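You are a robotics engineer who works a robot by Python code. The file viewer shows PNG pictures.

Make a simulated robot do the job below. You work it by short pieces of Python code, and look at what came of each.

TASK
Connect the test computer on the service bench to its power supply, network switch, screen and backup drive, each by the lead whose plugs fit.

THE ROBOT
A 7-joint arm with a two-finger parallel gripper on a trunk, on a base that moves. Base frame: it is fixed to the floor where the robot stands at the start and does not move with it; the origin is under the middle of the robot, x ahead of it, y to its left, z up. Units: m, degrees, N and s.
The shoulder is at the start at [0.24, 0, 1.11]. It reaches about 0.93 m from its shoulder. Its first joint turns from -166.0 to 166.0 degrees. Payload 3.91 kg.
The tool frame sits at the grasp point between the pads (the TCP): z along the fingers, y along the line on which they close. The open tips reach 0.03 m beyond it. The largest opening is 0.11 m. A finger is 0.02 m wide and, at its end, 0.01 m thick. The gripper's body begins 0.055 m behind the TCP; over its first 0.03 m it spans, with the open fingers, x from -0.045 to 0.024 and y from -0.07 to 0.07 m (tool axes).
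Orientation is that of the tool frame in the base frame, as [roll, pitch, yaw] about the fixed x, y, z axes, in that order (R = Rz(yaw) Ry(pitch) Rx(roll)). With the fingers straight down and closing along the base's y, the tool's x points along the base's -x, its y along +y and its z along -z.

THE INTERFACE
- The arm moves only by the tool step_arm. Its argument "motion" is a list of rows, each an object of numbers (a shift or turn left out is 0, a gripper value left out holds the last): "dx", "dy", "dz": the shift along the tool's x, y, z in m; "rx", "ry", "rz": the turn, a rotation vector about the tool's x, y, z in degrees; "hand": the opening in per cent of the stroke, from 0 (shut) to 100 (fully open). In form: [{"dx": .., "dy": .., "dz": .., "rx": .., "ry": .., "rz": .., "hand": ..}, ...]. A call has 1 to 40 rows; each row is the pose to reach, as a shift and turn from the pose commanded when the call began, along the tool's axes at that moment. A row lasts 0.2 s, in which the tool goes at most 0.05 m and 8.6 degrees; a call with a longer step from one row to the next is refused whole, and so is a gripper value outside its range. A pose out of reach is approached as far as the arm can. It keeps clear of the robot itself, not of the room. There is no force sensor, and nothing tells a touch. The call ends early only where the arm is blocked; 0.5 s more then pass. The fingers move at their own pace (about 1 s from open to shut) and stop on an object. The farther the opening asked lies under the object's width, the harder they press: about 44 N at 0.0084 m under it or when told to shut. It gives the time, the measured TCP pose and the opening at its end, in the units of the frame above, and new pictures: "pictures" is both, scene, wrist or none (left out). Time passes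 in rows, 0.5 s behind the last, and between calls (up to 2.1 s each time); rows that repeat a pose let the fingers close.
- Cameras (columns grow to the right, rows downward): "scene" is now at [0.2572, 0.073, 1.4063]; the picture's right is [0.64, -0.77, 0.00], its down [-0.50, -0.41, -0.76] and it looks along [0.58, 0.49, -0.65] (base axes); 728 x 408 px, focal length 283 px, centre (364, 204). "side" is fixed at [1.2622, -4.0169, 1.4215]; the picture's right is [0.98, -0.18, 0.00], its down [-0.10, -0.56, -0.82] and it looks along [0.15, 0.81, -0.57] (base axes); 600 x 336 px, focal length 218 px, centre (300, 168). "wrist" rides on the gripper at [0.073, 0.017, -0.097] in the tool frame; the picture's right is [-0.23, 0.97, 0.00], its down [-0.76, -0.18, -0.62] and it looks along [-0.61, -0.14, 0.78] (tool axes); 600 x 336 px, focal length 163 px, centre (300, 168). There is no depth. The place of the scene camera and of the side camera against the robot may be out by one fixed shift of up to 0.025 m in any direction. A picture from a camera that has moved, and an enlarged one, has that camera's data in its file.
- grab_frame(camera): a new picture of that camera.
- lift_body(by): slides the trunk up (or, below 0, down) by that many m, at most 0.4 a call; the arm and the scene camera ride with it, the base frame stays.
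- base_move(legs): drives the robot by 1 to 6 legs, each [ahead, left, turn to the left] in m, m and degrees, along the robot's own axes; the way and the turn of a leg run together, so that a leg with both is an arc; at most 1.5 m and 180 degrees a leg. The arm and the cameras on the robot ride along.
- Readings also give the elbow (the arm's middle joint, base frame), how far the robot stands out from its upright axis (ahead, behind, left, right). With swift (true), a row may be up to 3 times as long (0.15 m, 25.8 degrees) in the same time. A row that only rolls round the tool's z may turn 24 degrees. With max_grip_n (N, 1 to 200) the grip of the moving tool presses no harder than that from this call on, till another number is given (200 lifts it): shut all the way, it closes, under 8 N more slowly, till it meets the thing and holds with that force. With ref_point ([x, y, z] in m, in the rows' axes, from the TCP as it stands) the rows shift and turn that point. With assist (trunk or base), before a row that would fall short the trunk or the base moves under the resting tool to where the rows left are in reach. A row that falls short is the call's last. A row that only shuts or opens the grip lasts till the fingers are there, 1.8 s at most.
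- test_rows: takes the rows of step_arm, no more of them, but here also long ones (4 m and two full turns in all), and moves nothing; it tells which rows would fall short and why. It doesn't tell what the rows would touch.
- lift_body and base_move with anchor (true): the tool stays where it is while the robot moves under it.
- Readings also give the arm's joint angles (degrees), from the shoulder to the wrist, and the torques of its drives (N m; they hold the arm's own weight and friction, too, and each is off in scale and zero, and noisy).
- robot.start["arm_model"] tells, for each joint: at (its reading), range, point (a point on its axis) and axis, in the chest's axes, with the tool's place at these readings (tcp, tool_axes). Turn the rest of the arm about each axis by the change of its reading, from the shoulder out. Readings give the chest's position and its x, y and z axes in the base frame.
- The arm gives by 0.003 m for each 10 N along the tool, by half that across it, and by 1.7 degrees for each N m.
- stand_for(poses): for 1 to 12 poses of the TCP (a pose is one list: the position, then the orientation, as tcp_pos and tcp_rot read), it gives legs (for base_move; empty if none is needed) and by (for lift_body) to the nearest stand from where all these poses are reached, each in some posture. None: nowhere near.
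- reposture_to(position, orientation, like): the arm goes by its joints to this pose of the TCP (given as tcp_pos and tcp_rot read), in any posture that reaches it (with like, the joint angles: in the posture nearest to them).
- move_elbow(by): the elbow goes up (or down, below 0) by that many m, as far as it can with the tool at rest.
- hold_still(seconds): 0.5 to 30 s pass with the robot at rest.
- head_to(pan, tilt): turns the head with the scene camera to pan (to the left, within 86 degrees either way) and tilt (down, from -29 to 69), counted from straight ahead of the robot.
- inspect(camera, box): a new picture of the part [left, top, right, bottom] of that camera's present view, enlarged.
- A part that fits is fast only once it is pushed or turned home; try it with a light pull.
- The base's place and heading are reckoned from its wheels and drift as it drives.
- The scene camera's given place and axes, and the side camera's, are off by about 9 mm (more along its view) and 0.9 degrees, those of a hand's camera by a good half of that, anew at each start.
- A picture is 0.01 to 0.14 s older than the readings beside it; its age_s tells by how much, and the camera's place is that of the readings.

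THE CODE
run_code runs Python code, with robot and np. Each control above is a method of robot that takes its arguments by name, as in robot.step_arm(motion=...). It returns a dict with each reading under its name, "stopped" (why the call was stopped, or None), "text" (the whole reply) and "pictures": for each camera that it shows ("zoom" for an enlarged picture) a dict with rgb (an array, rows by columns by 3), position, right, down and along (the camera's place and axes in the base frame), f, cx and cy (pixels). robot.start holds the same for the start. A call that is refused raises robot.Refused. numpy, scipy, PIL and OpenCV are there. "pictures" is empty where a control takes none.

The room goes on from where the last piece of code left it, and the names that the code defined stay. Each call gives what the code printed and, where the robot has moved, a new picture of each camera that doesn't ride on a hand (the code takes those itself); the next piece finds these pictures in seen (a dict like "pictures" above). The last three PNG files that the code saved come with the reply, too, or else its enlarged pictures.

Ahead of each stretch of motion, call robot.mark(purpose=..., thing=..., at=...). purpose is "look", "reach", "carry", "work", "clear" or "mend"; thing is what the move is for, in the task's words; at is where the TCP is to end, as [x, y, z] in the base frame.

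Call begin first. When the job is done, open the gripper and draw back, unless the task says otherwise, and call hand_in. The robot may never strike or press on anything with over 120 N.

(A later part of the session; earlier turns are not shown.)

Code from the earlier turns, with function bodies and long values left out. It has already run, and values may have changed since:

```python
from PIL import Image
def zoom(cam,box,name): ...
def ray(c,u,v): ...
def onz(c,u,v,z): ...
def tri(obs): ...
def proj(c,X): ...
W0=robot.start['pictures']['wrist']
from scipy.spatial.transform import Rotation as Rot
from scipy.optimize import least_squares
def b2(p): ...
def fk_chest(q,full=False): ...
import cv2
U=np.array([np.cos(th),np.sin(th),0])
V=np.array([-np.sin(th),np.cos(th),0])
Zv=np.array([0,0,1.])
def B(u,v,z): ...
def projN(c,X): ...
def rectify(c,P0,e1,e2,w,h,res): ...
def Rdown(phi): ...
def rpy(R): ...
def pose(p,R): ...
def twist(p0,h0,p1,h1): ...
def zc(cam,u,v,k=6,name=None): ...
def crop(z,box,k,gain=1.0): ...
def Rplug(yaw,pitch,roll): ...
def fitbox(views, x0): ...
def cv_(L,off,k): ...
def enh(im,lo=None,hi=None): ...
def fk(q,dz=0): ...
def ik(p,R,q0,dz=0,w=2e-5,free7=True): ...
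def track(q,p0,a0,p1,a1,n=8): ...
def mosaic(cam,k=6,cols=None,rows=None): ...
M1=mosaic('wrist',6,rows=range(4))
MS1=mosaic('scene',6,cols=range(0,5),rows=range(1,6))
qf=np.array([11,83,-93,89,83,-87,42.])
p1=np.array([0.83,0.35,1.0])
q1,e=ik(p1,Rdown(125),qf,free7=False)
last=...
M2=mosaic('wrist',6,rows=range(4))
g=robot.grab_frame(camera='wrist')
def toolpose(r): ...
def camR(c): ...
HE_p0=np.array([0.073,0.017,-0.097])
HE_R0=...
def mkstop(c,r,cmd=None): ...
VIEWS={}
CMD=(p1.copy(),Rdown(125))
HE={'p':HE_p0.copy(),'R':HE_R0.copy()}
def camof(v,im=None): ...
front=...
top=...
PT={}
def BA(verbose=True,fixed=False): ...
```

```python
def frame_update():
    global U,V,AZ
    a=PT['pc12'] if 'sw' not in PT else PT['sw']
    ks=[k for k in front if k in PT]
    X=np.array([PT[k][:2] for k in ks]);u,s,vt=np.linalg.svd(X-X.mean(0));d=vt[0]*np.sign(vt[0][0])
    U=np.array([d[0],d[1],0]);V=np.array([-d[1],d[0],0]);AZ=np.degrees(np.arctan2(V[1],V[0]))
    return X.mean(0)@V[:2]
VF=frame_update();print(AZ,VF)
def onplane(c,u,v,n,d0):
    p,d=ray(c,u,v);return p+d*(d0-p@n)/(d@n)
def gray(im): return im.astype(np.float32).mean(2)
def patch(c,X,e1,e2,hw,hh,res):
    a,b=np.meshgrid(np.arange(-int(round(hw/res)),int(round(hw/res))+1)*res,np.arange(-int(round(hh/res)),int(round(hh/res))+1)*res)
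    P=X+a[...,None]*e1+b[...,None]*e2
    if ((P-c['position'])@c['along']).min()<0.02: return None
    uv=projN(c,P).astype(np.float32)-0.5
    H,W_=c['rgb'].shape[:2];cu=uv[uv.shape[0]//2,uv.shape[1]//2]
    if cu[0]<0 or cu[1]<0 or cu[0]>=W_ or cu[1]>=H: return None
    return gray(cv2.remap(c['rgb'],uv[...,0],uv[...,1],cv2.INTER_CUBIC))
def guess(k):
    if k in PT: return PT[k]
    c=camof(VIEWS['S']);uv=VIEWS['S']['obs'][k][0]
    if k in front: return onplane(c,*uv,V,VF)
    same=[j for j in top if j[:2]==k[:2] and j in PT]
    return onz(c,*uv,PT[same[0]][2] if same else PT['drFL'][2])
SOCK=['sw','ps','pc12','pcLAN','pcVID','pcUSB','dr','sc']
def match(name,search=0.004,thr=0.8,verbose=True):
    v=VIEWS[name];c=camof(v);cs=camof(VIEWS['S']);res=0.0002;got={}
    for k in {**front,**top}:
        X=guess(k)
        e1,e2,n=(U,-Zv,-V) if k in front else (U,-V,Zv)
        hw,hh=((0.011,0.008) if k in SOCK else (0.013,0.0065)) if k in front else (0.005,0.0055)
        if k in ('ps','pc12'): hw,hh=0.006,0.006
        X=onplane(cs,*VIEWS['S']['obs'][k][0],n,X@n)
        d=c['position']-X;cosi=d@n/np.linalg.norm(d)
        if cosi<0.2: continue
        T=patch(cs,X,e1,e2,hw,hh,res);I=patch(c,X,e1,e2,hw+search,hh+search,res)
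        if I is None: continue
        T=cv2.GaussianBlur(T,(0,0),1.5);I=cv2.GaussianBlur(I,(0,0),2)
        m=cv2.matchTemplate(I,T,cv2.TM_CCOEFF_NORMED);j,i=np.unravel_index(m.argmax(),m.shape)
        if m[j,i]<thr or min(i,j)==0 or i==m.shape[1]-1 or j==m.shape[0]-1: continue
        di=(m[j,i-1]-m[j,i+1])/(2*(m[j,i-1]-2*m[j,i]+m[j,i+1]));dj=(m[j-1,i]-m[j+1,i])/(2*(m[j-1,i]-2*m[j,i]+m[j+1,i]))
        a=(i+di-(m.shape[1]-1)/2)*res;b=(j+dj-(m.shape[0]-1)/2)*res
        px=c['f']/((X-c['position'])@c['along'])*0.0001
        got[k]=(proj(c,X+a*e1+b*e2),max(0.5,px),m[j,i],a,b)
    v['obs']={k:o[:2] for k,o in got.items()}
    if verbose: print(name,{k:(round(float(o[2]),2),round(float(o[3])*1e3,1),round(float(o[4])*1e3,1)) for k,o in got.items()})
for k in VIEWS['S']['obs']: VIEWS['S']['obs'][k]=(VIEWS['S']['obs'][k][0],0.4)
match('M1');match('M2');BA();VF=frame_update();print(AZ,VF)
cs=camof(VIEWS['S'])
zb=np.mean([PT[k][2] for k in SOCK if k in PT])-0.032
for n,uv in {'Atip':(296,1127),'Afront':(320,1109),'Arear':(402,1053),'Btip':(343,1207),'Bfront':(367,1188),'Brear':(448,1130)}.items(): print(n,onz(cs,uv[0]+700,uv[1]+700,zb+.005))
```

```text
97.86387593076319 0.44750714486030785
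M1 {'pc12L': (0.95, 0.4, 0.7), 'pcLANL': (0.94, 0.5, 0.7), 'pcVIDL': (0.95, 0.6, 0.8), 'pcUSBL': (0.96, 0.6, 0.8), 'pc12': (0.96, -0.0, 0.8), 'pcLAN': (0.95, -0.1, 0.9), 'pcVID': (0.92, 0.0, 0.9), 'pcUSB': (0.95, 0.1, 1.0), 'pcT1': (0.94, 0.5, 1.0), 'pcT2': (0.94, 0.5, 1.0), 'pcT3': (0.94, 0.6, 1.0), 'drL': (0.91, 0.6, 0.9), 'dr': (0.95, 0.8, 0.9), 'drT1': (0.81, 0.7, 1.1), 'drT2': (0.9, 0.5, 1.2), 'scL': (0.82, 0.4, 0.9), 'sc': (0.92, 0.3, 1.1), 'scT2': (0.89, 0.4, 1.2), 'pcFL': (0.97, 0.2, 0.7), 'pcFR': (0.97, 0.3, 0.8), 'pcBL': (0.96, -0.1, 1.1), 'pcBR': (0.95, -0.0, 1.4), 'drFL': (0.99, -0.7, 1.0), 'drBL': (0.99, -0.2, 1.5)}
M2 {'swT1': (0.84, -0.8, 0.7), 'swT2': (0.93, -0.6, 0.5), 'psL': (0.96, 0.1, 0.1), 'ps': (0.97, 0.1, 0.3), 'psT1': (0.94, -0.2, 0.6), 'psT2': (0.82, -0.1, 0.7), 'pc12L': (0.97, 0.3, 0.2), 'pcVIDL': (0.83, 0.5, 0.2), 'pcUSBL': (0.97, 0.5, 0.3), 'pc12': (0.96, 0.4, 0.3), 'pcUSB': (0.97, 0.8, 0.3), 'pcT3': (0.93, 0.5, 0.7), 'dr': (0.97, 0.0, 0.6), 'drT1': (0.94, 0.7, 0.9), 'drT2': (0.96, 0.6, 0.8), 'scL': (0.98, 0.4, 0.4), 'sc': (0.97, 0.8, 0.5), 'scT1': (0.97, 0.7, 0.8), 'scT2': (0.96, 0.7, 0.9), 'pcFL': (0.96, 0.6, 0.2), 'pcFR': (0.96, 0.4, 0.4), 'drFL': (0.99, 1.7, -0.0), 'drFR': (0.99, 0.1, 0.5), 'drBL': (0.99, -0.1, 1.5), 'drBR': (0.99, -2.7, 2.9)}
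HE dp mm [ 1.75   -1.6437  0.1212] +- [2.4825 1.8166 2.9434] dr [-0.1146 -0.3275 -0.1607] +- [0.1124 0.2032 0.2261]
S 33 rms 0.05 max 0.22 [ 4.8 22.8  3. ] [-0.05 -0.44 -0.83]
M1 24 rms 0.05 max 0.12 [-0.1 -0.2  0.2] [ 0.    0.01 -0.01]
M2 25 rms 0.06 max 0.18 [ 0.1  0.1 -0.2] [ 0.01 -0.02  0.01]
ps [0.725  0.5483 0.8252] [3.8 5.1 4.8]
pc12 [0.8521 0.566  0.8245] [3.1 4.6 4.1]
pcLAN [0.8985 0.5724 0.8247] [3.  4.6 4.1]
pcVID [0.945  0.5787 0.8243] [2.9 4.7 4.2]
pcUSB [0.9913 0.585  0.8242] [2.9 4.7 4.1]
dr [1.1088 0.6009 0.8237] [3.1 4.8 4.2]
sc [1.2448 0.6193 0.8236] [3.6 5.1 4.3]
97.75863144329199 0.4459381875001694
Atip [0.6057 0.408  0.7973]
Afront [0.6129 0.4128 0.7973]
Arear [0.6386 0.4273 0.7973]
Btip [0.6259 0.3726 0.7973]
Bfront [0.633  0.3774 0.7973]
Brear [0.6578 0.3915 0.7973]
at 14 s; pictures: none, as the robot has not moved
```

```python
from scipy.interpolate import PchipInterpolator
from scipy.spatial.transform import Slerp
HAND=100.
def plan(wps,v=0.042,w=7.6,ramp=3,hand=None,hand_at=(0,1),start=None):
    st=CMD if start is None else start
    P=np.array([st[0]]+[a for a,b in wps]);Rs=Rot.from_matrix([st[1]]+[b for a,b in wps])
    seg=np.array([max(np.linalg.norm(P[i+1]-P[i])/v,np.degrees((Rs[i].inv()*Rs[i+1]).magnitude())/w,1e-3) for i in range(len(P)-1)])
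    s=np.r_[0,np.cumsum(seg)];t=np.linspace(0,s[-1],600)
    if len(P)>2:
        Pd=PchipInterpolator(s,P)(t)
    else: Pd=P[0]+(P[1]-P[0])*(t/s[-1])[:,None]
    Rd=Slerp(s,Rs)(t)
    ds=np.maximum(np.linalg.norm(np.diff(Pd,axis=0),axis=1)/v,np.degrees((Rd[:-1].inv()*Rd[1:]).magnitude())/w)+1e-9
    S=np.r_[0,np.cumsum(ds)];n=1
    while True:
        sp=np.array([min(1,(i+1)/ramp,(n-i)/ramp) for i in range(n)])
        if sp.sum()>=S[-1]: break
        n+=1
    tt=np.interp(np.cumsum(sp)/sp.sum()*S[-1],S,t)
    Pp=np.stack([np.interp(tt,t,Pd[:,i]) for i in range(3)],1);Rr=Slerp(s,Rs)(np.clip(tt,0,s[-1])).as_matrix()
    hs=[None]*n
    if hand is not None:
        hs=[float(HAND+(hand-HAND)*np.clip(((i+1)/n-hand_at[0])/(hand_at[1]-hand_at[0]),0,1)) for i in range(n)]
    return list(zip(Pp,Rr,hs))
def torows(seq):
    rows=[]
    for p,R,h in seq:
        d=CMD[1].T@(p-CMD[0]);rv=np.degrees(Rot.from_matrix(CMD[1].T@R).as_rotvec())
        row=dict(zip(['dx','dy','dz','rx','ry','rz'],[float(x) for x in np.r_[d,rv]]))
        if h is not None: row['hand']=float(h)
        rows.append(row)
    return rows
def run(seq,test=True,**kw):
    global CMD,HAND,last
    while seq:
        part,seq=seq[:40],seq[40:]
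        rows=torows(part)
        if test:
            t=robot.test_rows(motion=rows)['text']
            if 'every row is in reach' not in t: print('TEST:',t);return False
        last=robot.step_arm(motion=rows,**kw)
        for p,R,h in part:
            if h is not None: HAND=h
        if last['stopped']:
            print('STOPPED',last['text']);CMD=toolpose(last);return False
        CMD=(part[-1][0].copy(),part[-1][1].copy())
    p,R=toolpose(last)
    print('t',last['t'],'tcp',p,'err mm',np.round((p-CMD[0])*1e3,1),'deg',np.round(np.degrees(Rot.from_matrix(R@CMD[1].T).as_rotvec()),2),'grip',last['grip_width'],'q',last['joint angles'],'elbow',last['elbow'],'tq',last['joint torques'],'chest',last['chest position'])
    return True
def dirv(a): return np.array([np.cos(np.radians(a)),np.sin(np.radians(a)),0])
tgt=np.array([0.6129,0.4128,0])-dirv(209.5)*0.017+[0,0,0.885]
robot.mark(purpose='reach',thing='power lead plug',at=tgt.tolist())
run(plan([(tgt,Rdown(209.5))],hand=33))
M3=mosaic('wrist',6,rows=range(4))
Image.fromarray(cv2.resize(enh(M3['rgb'][0:1344]),None,fx=.5,fy=.5,interpolation=cv2.INTER_AREA)).save('z1.png')
VIEWS['M3']=mkstop(M3,last,CMD);print(VIEWS['M3']['raw'])
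match('M3',search=0.006)
```

```text
t 17.1 tcp [0.6275 0.4208 0.8851] err mm [-0.2 -0.4  0.1] deg [-0.03 -0.36 -0.  ] grip 0.0359 q [-17.1, 86.3, -89.4, 96.6, 86.4, -91.3, -35.3] elbow [0.9814, 0.3498, 1.0873] tq [0.77, 17.48, 9.73, 1.26, 0.01, 0.13, 0.03] chest [0.8907, -0.0963, 1.1088]
[array([0.6275, 0.4208, 0.8851]), array([0.6264, 0.4214, 0.8864]), array([0.6277, 0.4212, 0.885 ])]
M3 {'swFL': (0.95, -3.7, 2.6), 'swFR': (0.99, -2.2, 2.5)}
at 17 s; pictures: scene, side, z1.png
```

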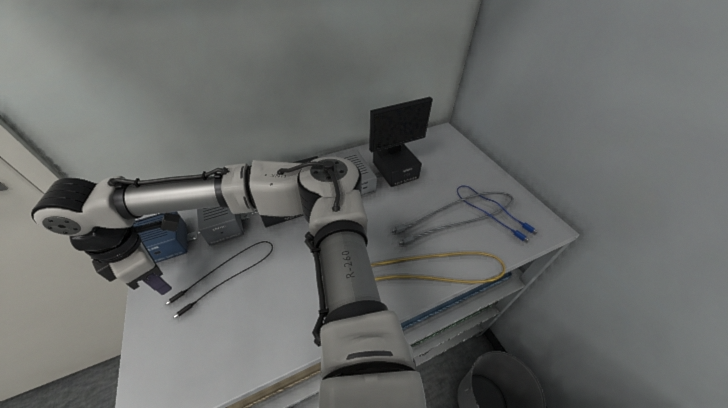

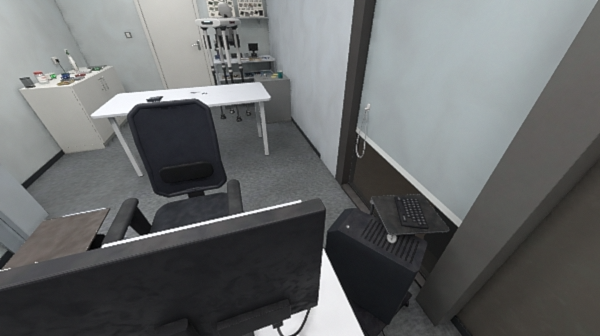

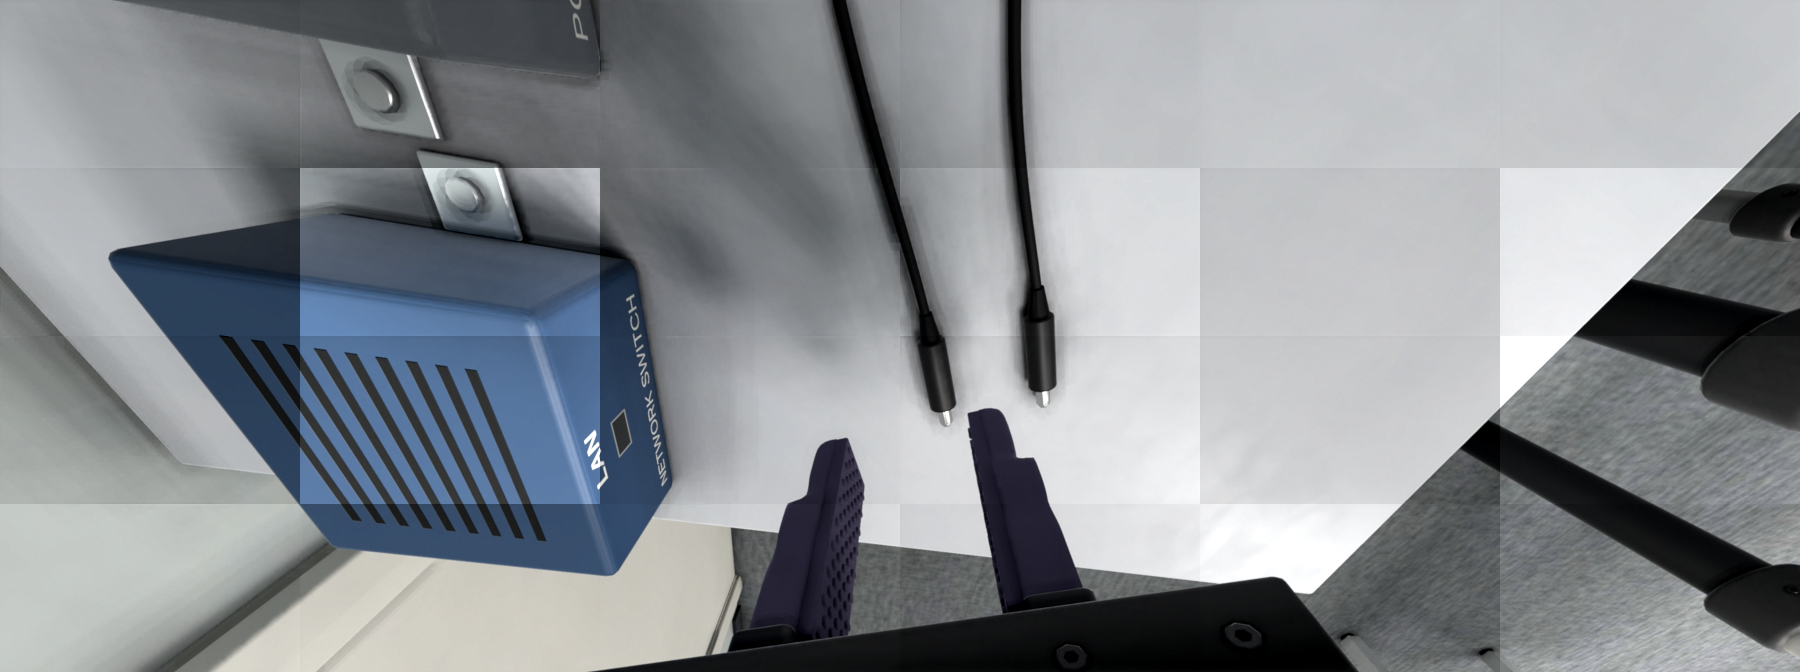

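```python
for k,uv in {'swFR':(476,369),'swBR':(227,336),'swFL':(541,541),'swBL':(357,521),'sw':(622,433)}.items(): VIEWS['M3']['obs'][k]=(np.array(uv)*2.+1,6)
BA(False);match('M3',thr=.75);
import inspect as _i
BA();VF=frame_update()
Image.fromarray(enh(crop(M3,[1560,520,2200,1040],2))).save('z1.png')
a=enh(crop(M2,[1330,880,1570,1080],3),0,110);b=enh(crop(M2,[2130,730,2370,930],3),0,110)
Image.fromarray(np.hstack([a,b])).save('z2.png')
a=enh(crop(M3,[1560,840,1800,1040],3),0,70);b=enh(crop(M3,[1860,780,2100,980],3),0,70)
Image.fromarray(np.hstack([a,b])).save('z3.png')
```

```text
M3 {'sw': (0.97, 0.2, 0.0), 'swT1': (0.95, -2.1, 2.5), 'swT2': (0.96, -0.9, 2.2), 'swFL': (0.99, -0.3, 0.5), 'swFR': (0.99, 0.5, -0.2), 'swBL': (1.0, 0.4, 0.6), 'swBR': (0.98, -0.3, -0.6)}
HE dp mm [ 7.5323 -0.542  -0.0639] +- [0.9854 1.0047 2.9423] dr [-0.1407 -0.4155 -0.2958] +- [0.0903 0.1392 0.1539]
S 38 rms 0.05 max 0.20 [ 3.8 21.2 -1.7] [ 0.04 -0.29 -0.95]
M1 24 rms 0.05 max 0.14 [ 0.  -0.  -0.2] [ 0.02 -0.   -0.01]
M2 25 rms 0.05 max 0.15 [-0.1 -0.4  0.1] [-0.01 -0.01  0.01]
M3 7 rms 0.03 max 0.06 [0.  0.4 0.1] [ 0.    0.01 -0.  ]
sw [0.5919 0.5183 0.8314] [1.5 1.5 3.2]
ps [0.7304 0.5372 0.8312] [1.6 2.4 3.8]
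pc12 [0.8549 0.5549 0.8306] [1.4 1.6 3.3]
pcLAN [0.9004 0.5613 0.8308] [1.4 1.7 3.3]
pcVID [0.9461 0.5676 0.8304] [1.4 1.7 3.3]
pcUSB [0.9915 0.5739 0.8304] [1.4 1.8 3.3]
dr [1.1069 0.5898 0.83  ] [1.6 2.  3.3]
sc [1.2408 0.6082 0.8301] [1.8 2.5 3.4]
at 17 s; pictures: z1.png, z2.png, z3.png
```

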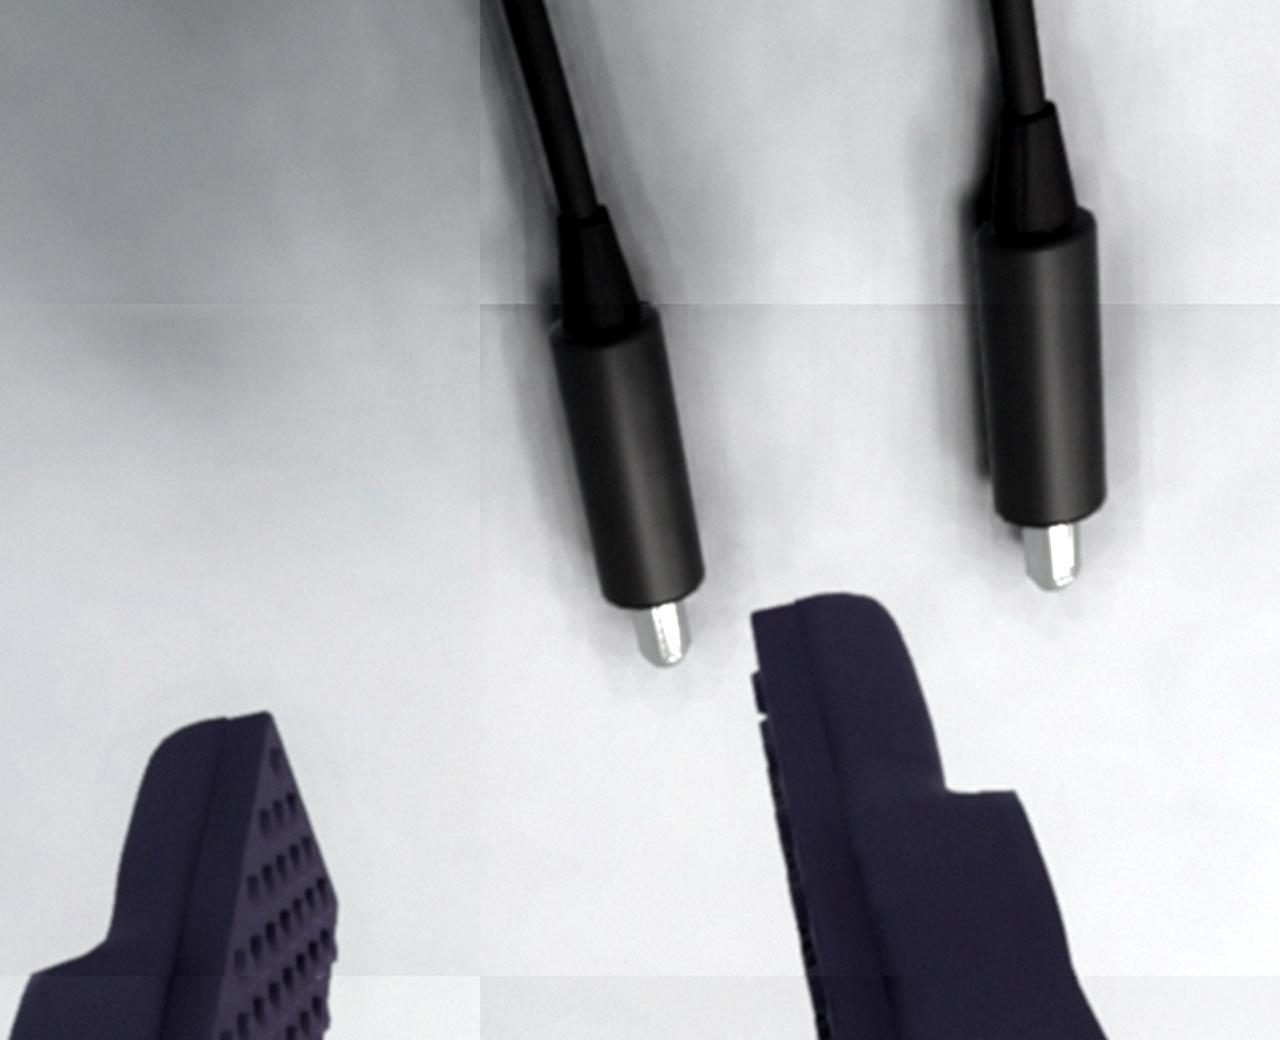

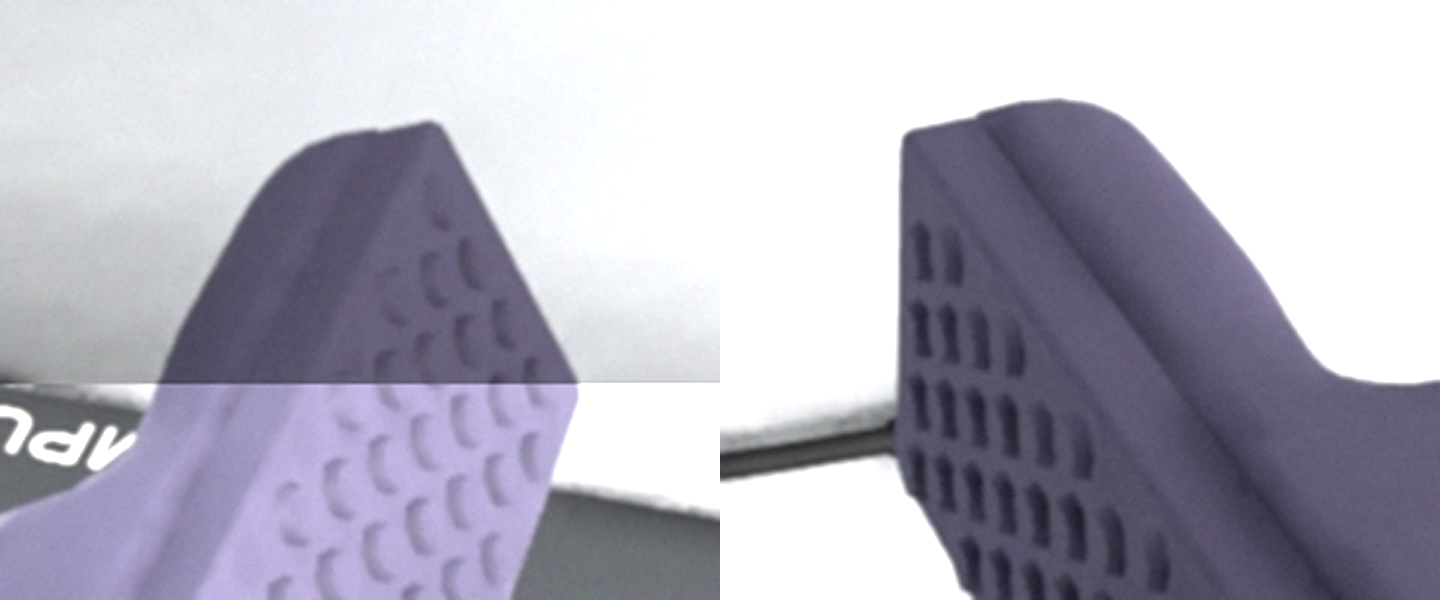

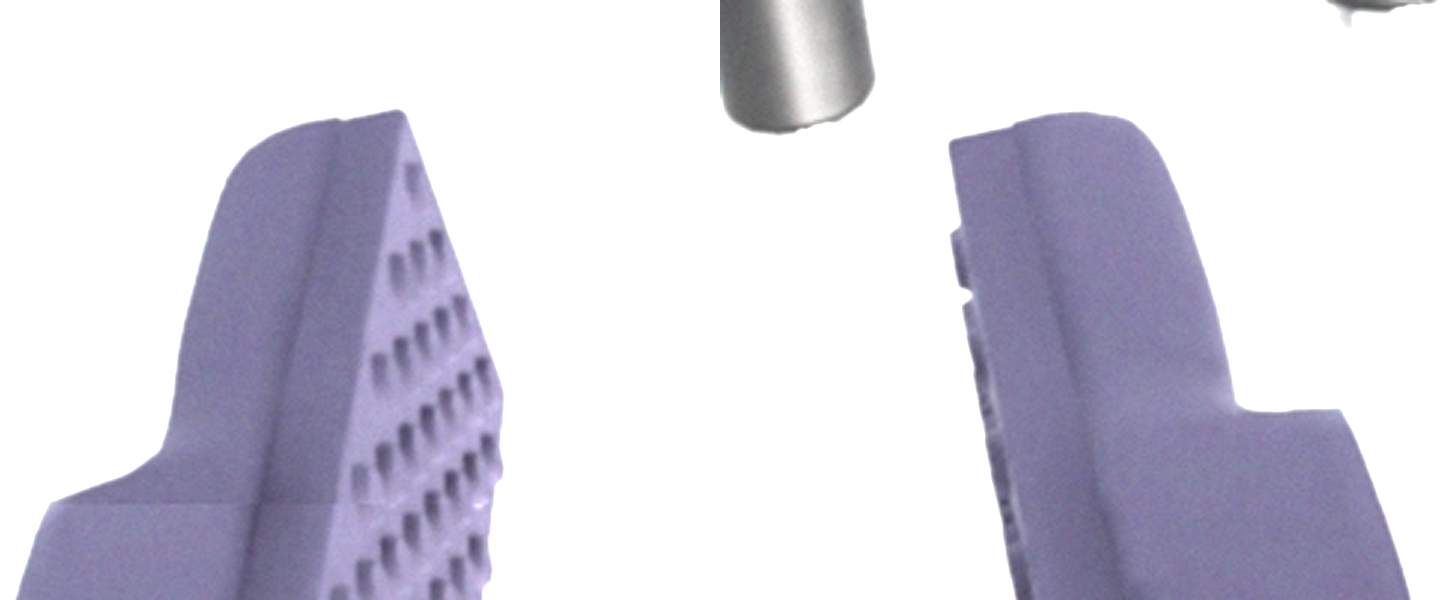

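```python
def toolcam(im): return dict(rgb=im['rgb'],f=im['f'],cx=im['cx'],cy=im['cy'],position=HE['p'],right=HE['R'][:,0],down=HE['R'][:,1],along=HE['R'][:,2])
FO=[(0.11,-1,0,1475.7,920),(0.11,-1,1,1523,1010.7),(0.11,1,0,2191,773.7),(0.11,1,1,2189,884),(0.0363,-1,0,1694.3,876.3),(0.0363,-1,1,1727.7,971.7),(0.0363,1,0,1936,827)]
def fitfing():
    tc=toolcam(M2)
    def res(x): return np.concatenate([proj(tc,[x[f],s*(w/2+x[4])+x[2],x[3]])-[u,v] for w,s,f,u,v in FO])
    s=least_squares(res,[.01,-.01,0,.03,0],x_scale=1e-3);print('near,far,y0,z,delta',s.x*1e3,np.round(s.fun,1));return s.x
FX=fitfing()
c3=camof(VIEWS['M3']);cs=camof(VIEWS['S'])
# end of strain relief and tip, seen from both
print(tri([(c3,1560+582/2,520+214/2),(cs,700+428.5,700+1040.5)]),tri([(c3,1560+666/2,520+655/2),(cs,700+297,700+1127)]))
print(tri([(c3,1560+1028/2,520+109/2),(cs,700+475.5,700+1114.5)]),tri([(c3,1560+1054/2,520+579/2),(cs,700+343.5,700+1206)]))
im=rectify(cs,PT['sw']-0.06*U+0.04*Zv,U,-Zv,0.5,0.085,0.00025)
im[160,:]=[255,0,0];im[160+128,::4]=[0,255,0]
Image.fromarray(enh(im)).save('z1.png')
```

```text
near,far,y0,z,delta [  7.9659 -11.0205   0.254   33.9979   0.7463] [-0.4 -0.5 -0.5 -1.5  0.   1.6  0.2  1.8  0.1 -0.9  0.1 -0.5  0.4 -0.4]
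(array([0.6529, 0.4233, 0.8   ]), [0.00023800124770262436, 0.00023800124770282014]) (array([0.6128, 0.4009, 0.8011]), [0.00014830934449770408, 0.000148309344497495])
(array([0.6726, 0.3885, 0.8007]), [0.0004925301534800423, 0.000492530153480224]) (array([0.6327, 0.3662, 0.8018]), [9.74111979106171e-05, 9.741119791075422e-05])
at 17 s; pictures: z1.png
```

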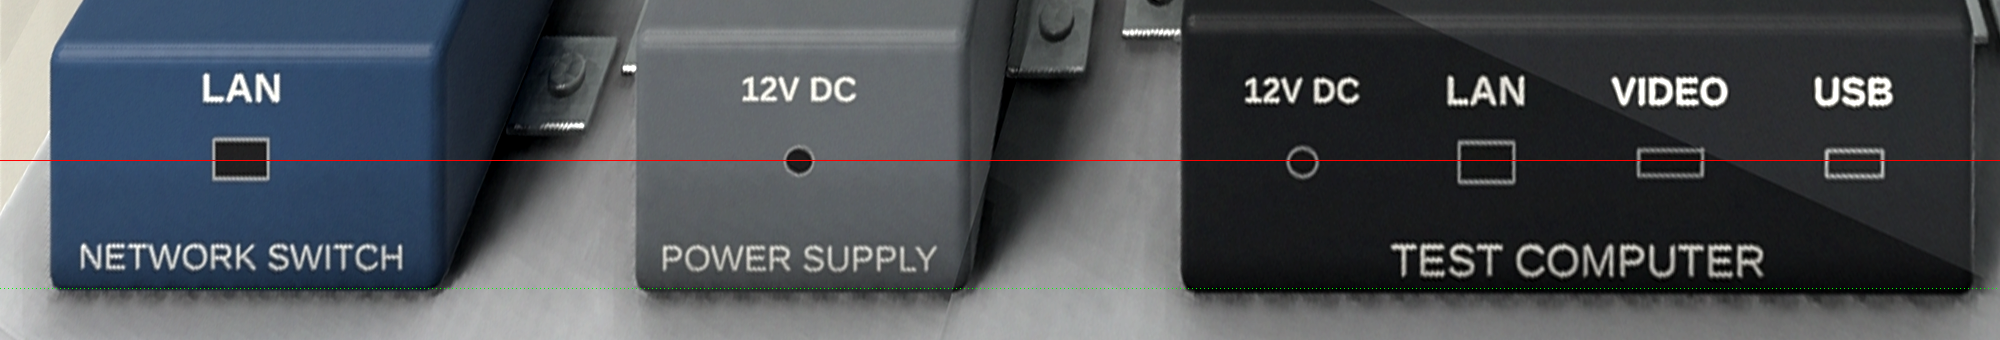

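```python
FING=np.array([0.0095,0.031,0.0007])  # half width, tip z, pad offset
def BA(verbose=True):
    global FING
    names=[k for k in {**front,**top} if sum(k in v['obs'] for v in VIEWS.values())>=2]
    for k in names:
        if k not in PT: PT[k]=tri([(camof(v),*v['obs'][k][0]) for v in VIEWS.values() if k in v['obs']])[0]
    vs=list(VIEWS.values());ix={k:i for i,k in enumerate(names)}
    ob=[([ix[k] for k in v['obs'] if k in ix],np.array([o[0] for k,o in v['obs'].items() if k in ix]).reshape(-1,2),np.array([o[1] for k,o in v['obs'].items() if k in ix])) for v in vs]
    rv=lambda A,B_:Rot.from_matrix(A.T@B_).as_rotvec()
    x0=np.r_[HE['p']-HE_p0,rv(HE_R0,HE['R']),np.concatenate([np.r_[v['p']-v['p0'],rv(v['R0'],v['R'])] for v in vs]),np.concatenate([PT[k] for k in names]),FING]
    FA=np.array(FO)
    def put(x):
        HE['p']=HE_p0+x[:3];HE['R']=HE_R0@Rot.from_rotvec(x[3:6]).as_matrix()
        Rs=Rot.from_rotvec(x[6:6+6*len(vs)].reshape(-1,6)[:,3:]).as_matrix()
        for i,v in enumerate(vs): v['p']=v['p0']+x[6+6*i:9+6*i];v['R']=v['R0']@Rs[i]
        return x[6+6*len(vs):-3].reshape(-1,3)
    def res(x):
        X=put(x);out=[x[:3]/0.006,x[3:6]/np.radians(.4)]
        F=np.stack([x[-3]*(1-2*FA[:,2]),FA[:,1]*(FA[:,0]/2+x[-1]),np.full(len(FA),x[-2])],1)
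        out+=[((projN(toolcam(M2),F)-FA[:,3:])/2.0).ravel(),[(x[-2]-0.03)/0.002]]
        for i,v in enumerate(vs):
            s=(0.0008,np.radians(.08)) if v['kind']=='wrist' else (0.015,np.radians(.7))
            out+=[x[6+6*i:9+6*i]/s[0],x[9+6*i:12+6*i]/s[1]]
            if len(ob[i][0]):
                e=((projN(camof(v),X[ob[i][0]])-ob[i][1])/ob[i][2][:,None]).ravel()
                out.append(np.sign(e)*np.sqrt(2*4*(np.sqrt(1+e*e/4)-1)))
        return np.concatenate(out)
    s=least_squares(res,x0,x_scale=1e-3,method='lm')
    X=put(s.x);FING=s.x[-3:].copy()
    for k in names: PT[k]=X[ix[k]].copy()
    C=np.linalg.inv(s.jac.T@s.jac);sd=np.sqrt(np.diag(C))
    if verbose:
        print('HE dp mm',s.x[:3]*1e3,'+-',sd[:3]*1e3,'dr',np.degrees(s.x[3:6]),'+-',np.degrees(sd[3:6]),'FING',FING*1e3)
        for i,(n,v) in enumerate(VIEWS.items()):
            e=projN(camof(v),X[ob[i][0]])-ob[i][1] if len(ob[i][0]) else np.zeros(1)
            print(n,len(ob[i][0]),'rms %.2f max %.2f'%(np.sqrt((e**2).mean()),np.abs(e).max()),np.round(s.x[6+6*i:9+6*i]*1e3,1),np.round(np.degrees(s.x[9+6*i:12+6*i]),2))
        for k in SOCK:
            if k in ix: print(k,PT[k],np.round(sd[6+6*len(vs)+3*ix[k]:][:3]*1e3,1))
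def match(name,search=0.004,thr=0.8,verbose=False):
    v=VIEWS[name];c=camof(v);cs=camof(VIEWS['S']);res=0.0002;got={}
    for k in {**front,**top}:
        X=guess(k)
        e1,e2,n=(U,-Zv,-V) if k in front else (U,-V,Zv)
        hw,hh=((0.011,0.008) if k in SOCK else (0.013,0.0065)) if k in front else (0.005,0.0055)
        if k in ('ps','pc12'): hw,hh=0.006,0.006
        X=onplane(cs,*VIEWS['S']['obs'][k][0],n,X@n)
        d=c['position']-X;cosi=d@n/np.linalg.norm(d)
        if cosi<0.2: continue
        T=patch(cs,X,e1,e2,hw,hh,res);I=patch(c,X,e1,e2,hw+search,hh+search,res)
        if I is None: continue
        T=cv2.GaussianBlur(T,(0,0),1.5);I=cv2.GaussianBlur(I,(0,0),2)
        m=cv2.matchTemplate(I,T,cv2.TM_CCOEFF_NORMED);j,i=np.unravel_index(m.argmax(),m.shape)
        if m[j,i]<thr or min(i,j)==0 or i==m.shape[1]-1 or j==m.shape[0]-1: continue
        di=(m[j,i-1]-m[j,i+1])/(2*(m[j,i-1]-2*m[j,i]+m[j,i+1]));dj=(m[j-1,i]-m[j+1,i])/(2*(m[j-1,i]-2*m[j,i]+m[j+1,i]))
        a=(i+di-(m.shape[1]-1)/2)*res;b=(j+dj-(m.shape[0]-1)/2)*res
        px=c['f']/((X-c['position'])@c['along'])*0.00004
        got[k]=(proj(c,X+a*e1+b*e2),max(0.2,px),m[j,i],a,b)
    v['obs']={k:o[:2] for k,o in got.items()}
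    if verbose: print(name,{k:(round(float(o[2]),2),round(float(o[3])*1e3,1),round(float(o[4])*1e3,1)) for k,o in got.items()})
for k in VIEWS['S']['obs']: VIEWS['S']['obs'][k]=(VIEWS['S']['obs'][k][0],0.15)
BA(False);VF=frame_update()
for n in ('M1','M2','M3'): match(n,thr=.85)
BA();VF=frame_update();print(AZ,VF,[round((PT[k]@V-VF)*1e3,2) for k in SOCK])
c3=camof(VIEWS['M3']);cs=camof(VIEWS['S']);c2=camof(VIEWS['M2']);c1=camof(VIEWS['M1'])
print(tri([(c3,1560+582/2,520+214/2),(cs,700+428.5,700+1040.5)]),tri([(c3,1560+666/2,520+655/2),(cs,700+297,700+1127)]))
print(tri([(c3,1560+1028/2,520+109/2),(cs,700+475.5,700+1114.5)]),tri([(c3,1560+1054/2,520+579/2),(cs,700+343.5,700+1206)]))
print('corner',tri([(c2,1550*2,134*2),(c3,1312*2,592*2)]))
print('yellow relief',tri([(c1,2000+337,274),(cs,700+1483,700+897)]),tri([(c1,2000+309,162),(cs,700+1496,700+987)]))
```

```text
HE dp mm [ 8.8031 -0.4392 -3.3246] +- [0.4785 0.2811 1.9908] dr [-0.1513 -0.5674 -0.1455] +- [0.0719 0.0873 0.0873] FING [ 9.4569 30.3958  0.6559]
S 38 rms 0.04 max 0.21 [ 3.7 21.1  1.6] [ 0.01 -0.17 -0.81]
M1 22 rms 0.04 max 0.14 [ 0.2 -0.2 -0.3] [ 0.03 -0.01 -0.  ]
M2 22 rms 0.04 max 0.12 [-0.3  0.2  0.2] [-0.01 -0.    0.01]
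M3 8 rms 0.04 max 0.09 [ 0.1 -0.   0. ] [ 0.01  0.01 -0.01]
sw [0.5934 0.5188 0.8349] [1.  0.8 2.2]
ps [0.7319 0.5372 0.8346] [0.9 1.1 2.4]
pc12 [0.8565 0.5542 0.8343] [0.7 1.  2.3]
pcLAN [0.9019 0.5604 0.8346] [0.7 1.  2.3]
pcVID [0.9475 0.5665 0.8343] [0.7 1.1 2.3]
pcUSB [0.993  0.5726 0.8343] [0.7 1.1 2.3]
dr [1.1082 0.588  0.834 ] [0.7 1.3 2.4]
sc [1.2418 0.6057 0.8342] [1.  1.5 2.4]
97.65372219296493 0.43533728206721417 [np.float64(-0.21), np.float64(-0.38), np.float64(-0.17), np.float64(-0.07), np.float64(-0.06), np.float64(-0.12), np.float64(-0.19), np.float64(-0.38)]
(array([0.654 , 0.4238, 0.8034]), [0.00021975910347439575, 0.00021975910347455944]) (array([0.6139, 0.4015, 0.8045]), [0.00014255938696332082, 0.00014255938696322926])
(array([0.6735, 0.3889, 0.8041]), [0.00046869034728048314, 0.00046869034728050477]) (array([0.6336, 0.3668, 0.8052]), [8.821953430483644e-05, 8.821953430483295e-05])
corner (array([0.5672, 0.1647, 0.7986]), [0.0003211711408470582, 0.00032117114084708387])
yellow relief (array([1.0394, 0.3696, 0.8059]), [2.6761772993634047e-05, 2.6761772993705242e-05]) (array([1.0332, 0.3325, 0.8055]), [0.00026113373263197287, 0.00026113373263182834])
at 17 s; pictures: none, as the robot has not moved
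```

```python
ZB_=0.7995;TIPZ=0.0304
fr=onz(c3,1560+653/2,520+582/2,0.8045);re=onz(c3,1560+606/2,520+326/2,0.8042)
dia=np.linalg.norm(onz(c3,1560+602/2,520+592/2,0.8045)-onz(c3,1560+704/2,520+572/2,0.8045))
az=np.degrees(np.arctan2(*(fr-re)[1::-1]))%360;print(fr,re,np.linalg.norm(fr-re),dia,az)
g=fr-dirv(az)*0.0150;g[2]=ZB_+TIPZ+0.0008
robot.mark(purpose='reach',thing='power lead plug',at=g.tolist())
R=Rdown(az)
run(plan([(g+[0,0,0.025],R),(g,R)],v=0.02))
def grip(h,**kw):
    return run([(CMD[0],CMD[1],h)],test=False,**kw)
def wz(name=None,box=(260,120,360,176)):
    z=robot.inspect(camera='wrist',box=list(box))['pictures']['zoom']
    if name: Image.fromarray(enh(crop(z,[0,0,600,336],2))).save(name)
    return z
G0=wz('z1.png',(255,125,355,181))
```

```text
[0.6217 0.4056 0.8045] [0.6453 0.4186 0.8042] 0.026984376067500548 0.01056223330458076 208.6407751620219
t 18.4 tcp [0.635  0.4139 0.8306] err mm [ 0.2  1.1 -0.1] deg [-0.17 -0.32  0.36] grip 0.0359 q [-15.7, 81.7, -94.0, 97.9, 81.2, -87.5, -34.2] elbow [0.9875, 0.3459, 1.0586] tq [0.57, 17.17, 9.41, 1.71, 0.01, 0.13, 0.07] chest [0.8904, -0.0968, 1.1125]
at 18 s; pictures: scene, side, z1.png
```

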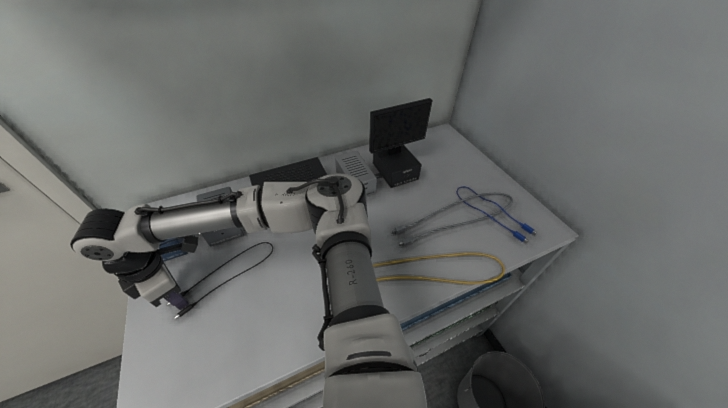

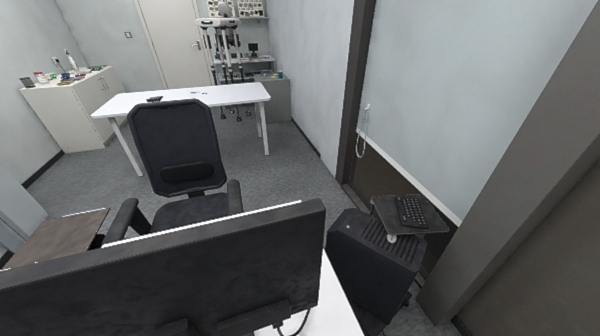

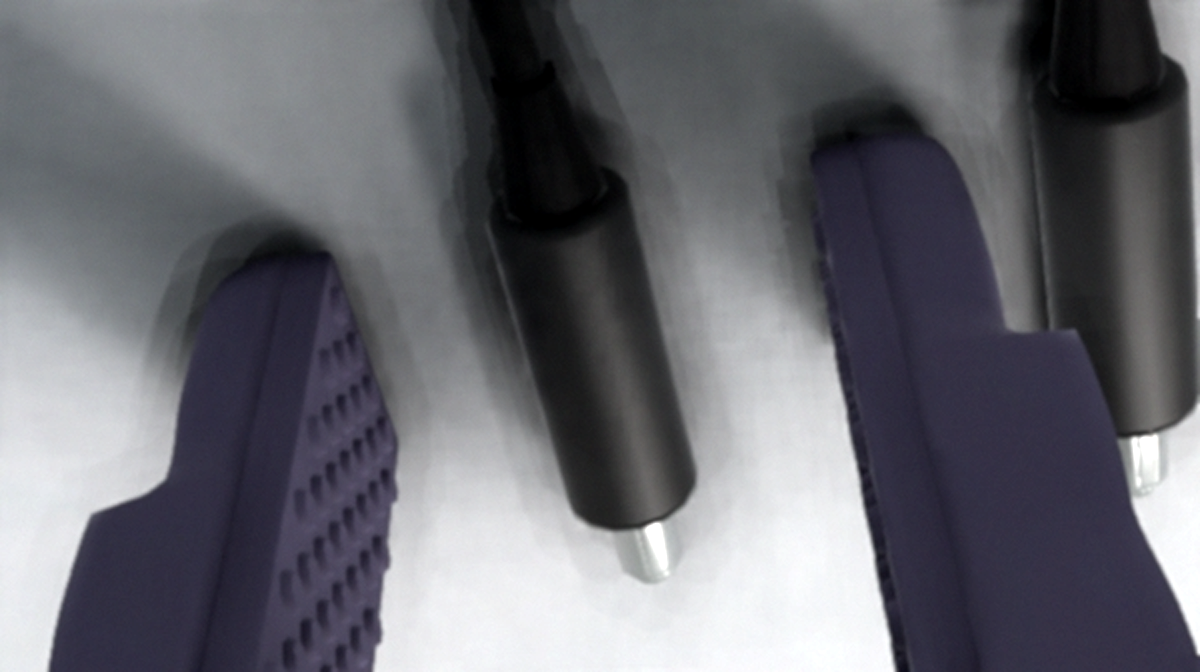

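```python
grip(0)
G1=wz('z1.png',(255,125,355,181))
tc=toolcam(G0)
for z in (0.025,0.026,0.027):
    a,b,c_,d=[onz(tc,u/2,v/2,z) for u,v in [(571,506),(696,478),(487,217),(626,182)]]
    print(z,(a+b)/2*1e3,(c_+d)/2*1e3,np.linalg.norm(a-b),np.linalg.norm(c_-d))
```

```text
t 19.4 tcp [0.635  0.4136 0.8307] err mm [ 0.2  0.8 -0. ] deg [-0.13 -0.18 -0.14] grip 0.0097 q [-15.7, 81.7, -93.9, 98.0, 81.2, -87.5, -33.7] elbow [0.9875, 0.3459, 1.0586] tq [0.25, 17.54, 9.7, 1.42, 0.09, 0.04, 0.0] chest [0.8904, -0.0969, 1.1125]
0.025 [-14.8366   0.0798  25.    ] [12.8848  0.09   25.    ] 0.01051363608551651 0.010525250454808885
0.026 [-15.6078  -0.0517  26.    ] [12.3349 -0.0414 26.    ] 0.010597527356476634 0.010609234400101024
0.027 [-16.3789  -0.1832  27.    ] [11.7849 -0.1728 27.    ] 0.010681418627436755 0.010693218345393173
at 19 s; pictures: scene, side, z1.png
```

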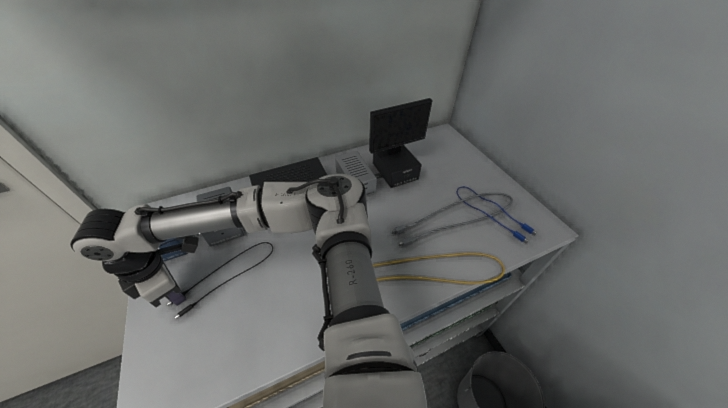

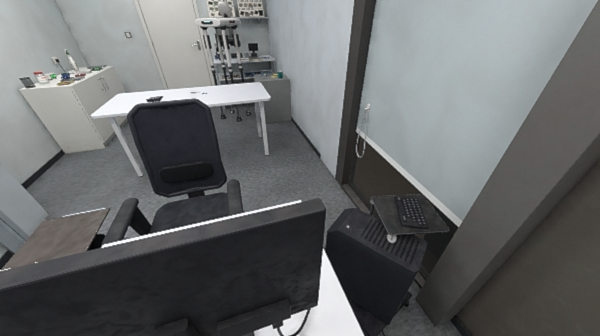

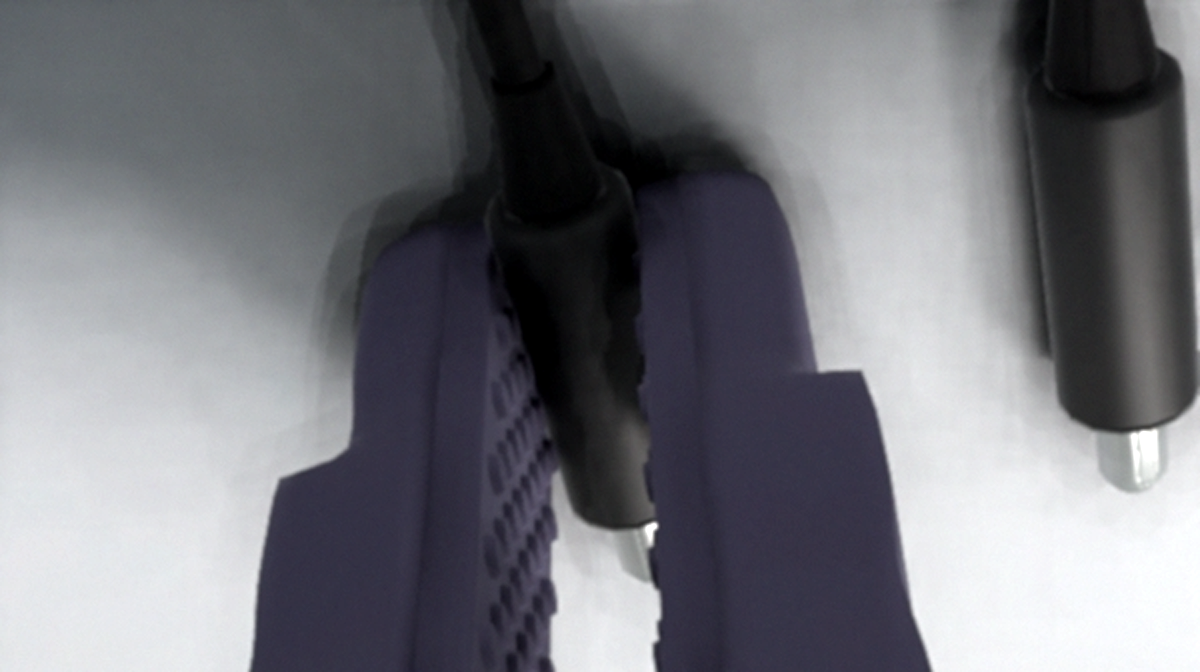

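```python
print(onz(toolcam(G0),657/2,583/2,0.027))
RI=Rdown(AZ)
def tcp_for(sock,tip_t,gap,R=None):
    R=RI if R is None else R
    return PT[sock]-V*gap-R@np.array(tip_t)
tip_t=np.array([-0.0255,0,0.026])
pre=tcp_for('pc12',tip_t,0.012);print(pre)
p=CMD[0]
robot.mark(purpose='carry',thing='power lead plug to the test computer',at=pre.tolist())
run(plan([(p+[0.005,0,0.04],Rdown(200)),(np.array([0.76,0.45,0.905]),Rdown(140)),(pre-V*0.025+[0,0,0.008],Rdown(AZ+3)),(pre,RI)],v=0.035,w=7))
M4=mosaic('wrist',6,rows=range(4))
Image.fromarray(cv2.resize(enh(M4['rgb'][0:1344]),None,fx=.5,fy=.5,interpolation=cv2.INTER_AREA)).save('z1.png')
VIEWS['M4']=mkstop(M4,last,CMD);print(VIEWS['M4']['raw'])
match('M4',verbose=True)
```

```text
[-0.0265 -0.0002  0.027 ]
[0.8615 0.517  0.8603]
t 23.6 tcp [0.8616 0.5174 0.8611] err mm [0.1 0.4 0.8] deg [ 0.13 -0.18  0.15] grip 0.0097 q [10.6, 82.1, -89.5, 96.3, 82.1, -91.3, 48.4] elbow [1.1421, 0.2912, 1.0618] tq [0.67, 17.94, 9.71, 1.57, 0.03, 0.12, 0.06] chest [0.8897, -0.0941, 1.111]
[array([0.8616, 0.5174, 0.8611]), array([0.8607, 0.5183, 0.8602]), array([0.8615, 0.517 , 0.8603])]
M4 {'swT2': (0.98, 2.1, -0.7), 'psL': (0.98, 1.3, -0.5), 'ps': (0.99, 1.3, -0.6), 'psT1': (0.98, 1.6, -0.7), 'psT2': (0.97, 1.3, -0.8), 'pcVIDL': (0.98, 0.1, -0.6), 'pcUSBL': (0.97, -0.1, -0.6), 'pcVID': (0.91, 0.1, -0.7), 'pcT2': (0.98, 0.2, -0.8), 'pcT3': (0.98, 0.0, -0.8), 'dr': (0.96, -1.1, -0.8), 'drT1': (0.92, -1.1, -1.0), 'drT2': (0.94, -1.2, -1.0), 'scT1': (0.95, -1.9, -1.0), 'scT2': (0.93, -2.3, -1.1), 'swBR': (0.98, 0.4, -0.7)}
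at 24 s; pictures: scene, side, z1.png
```

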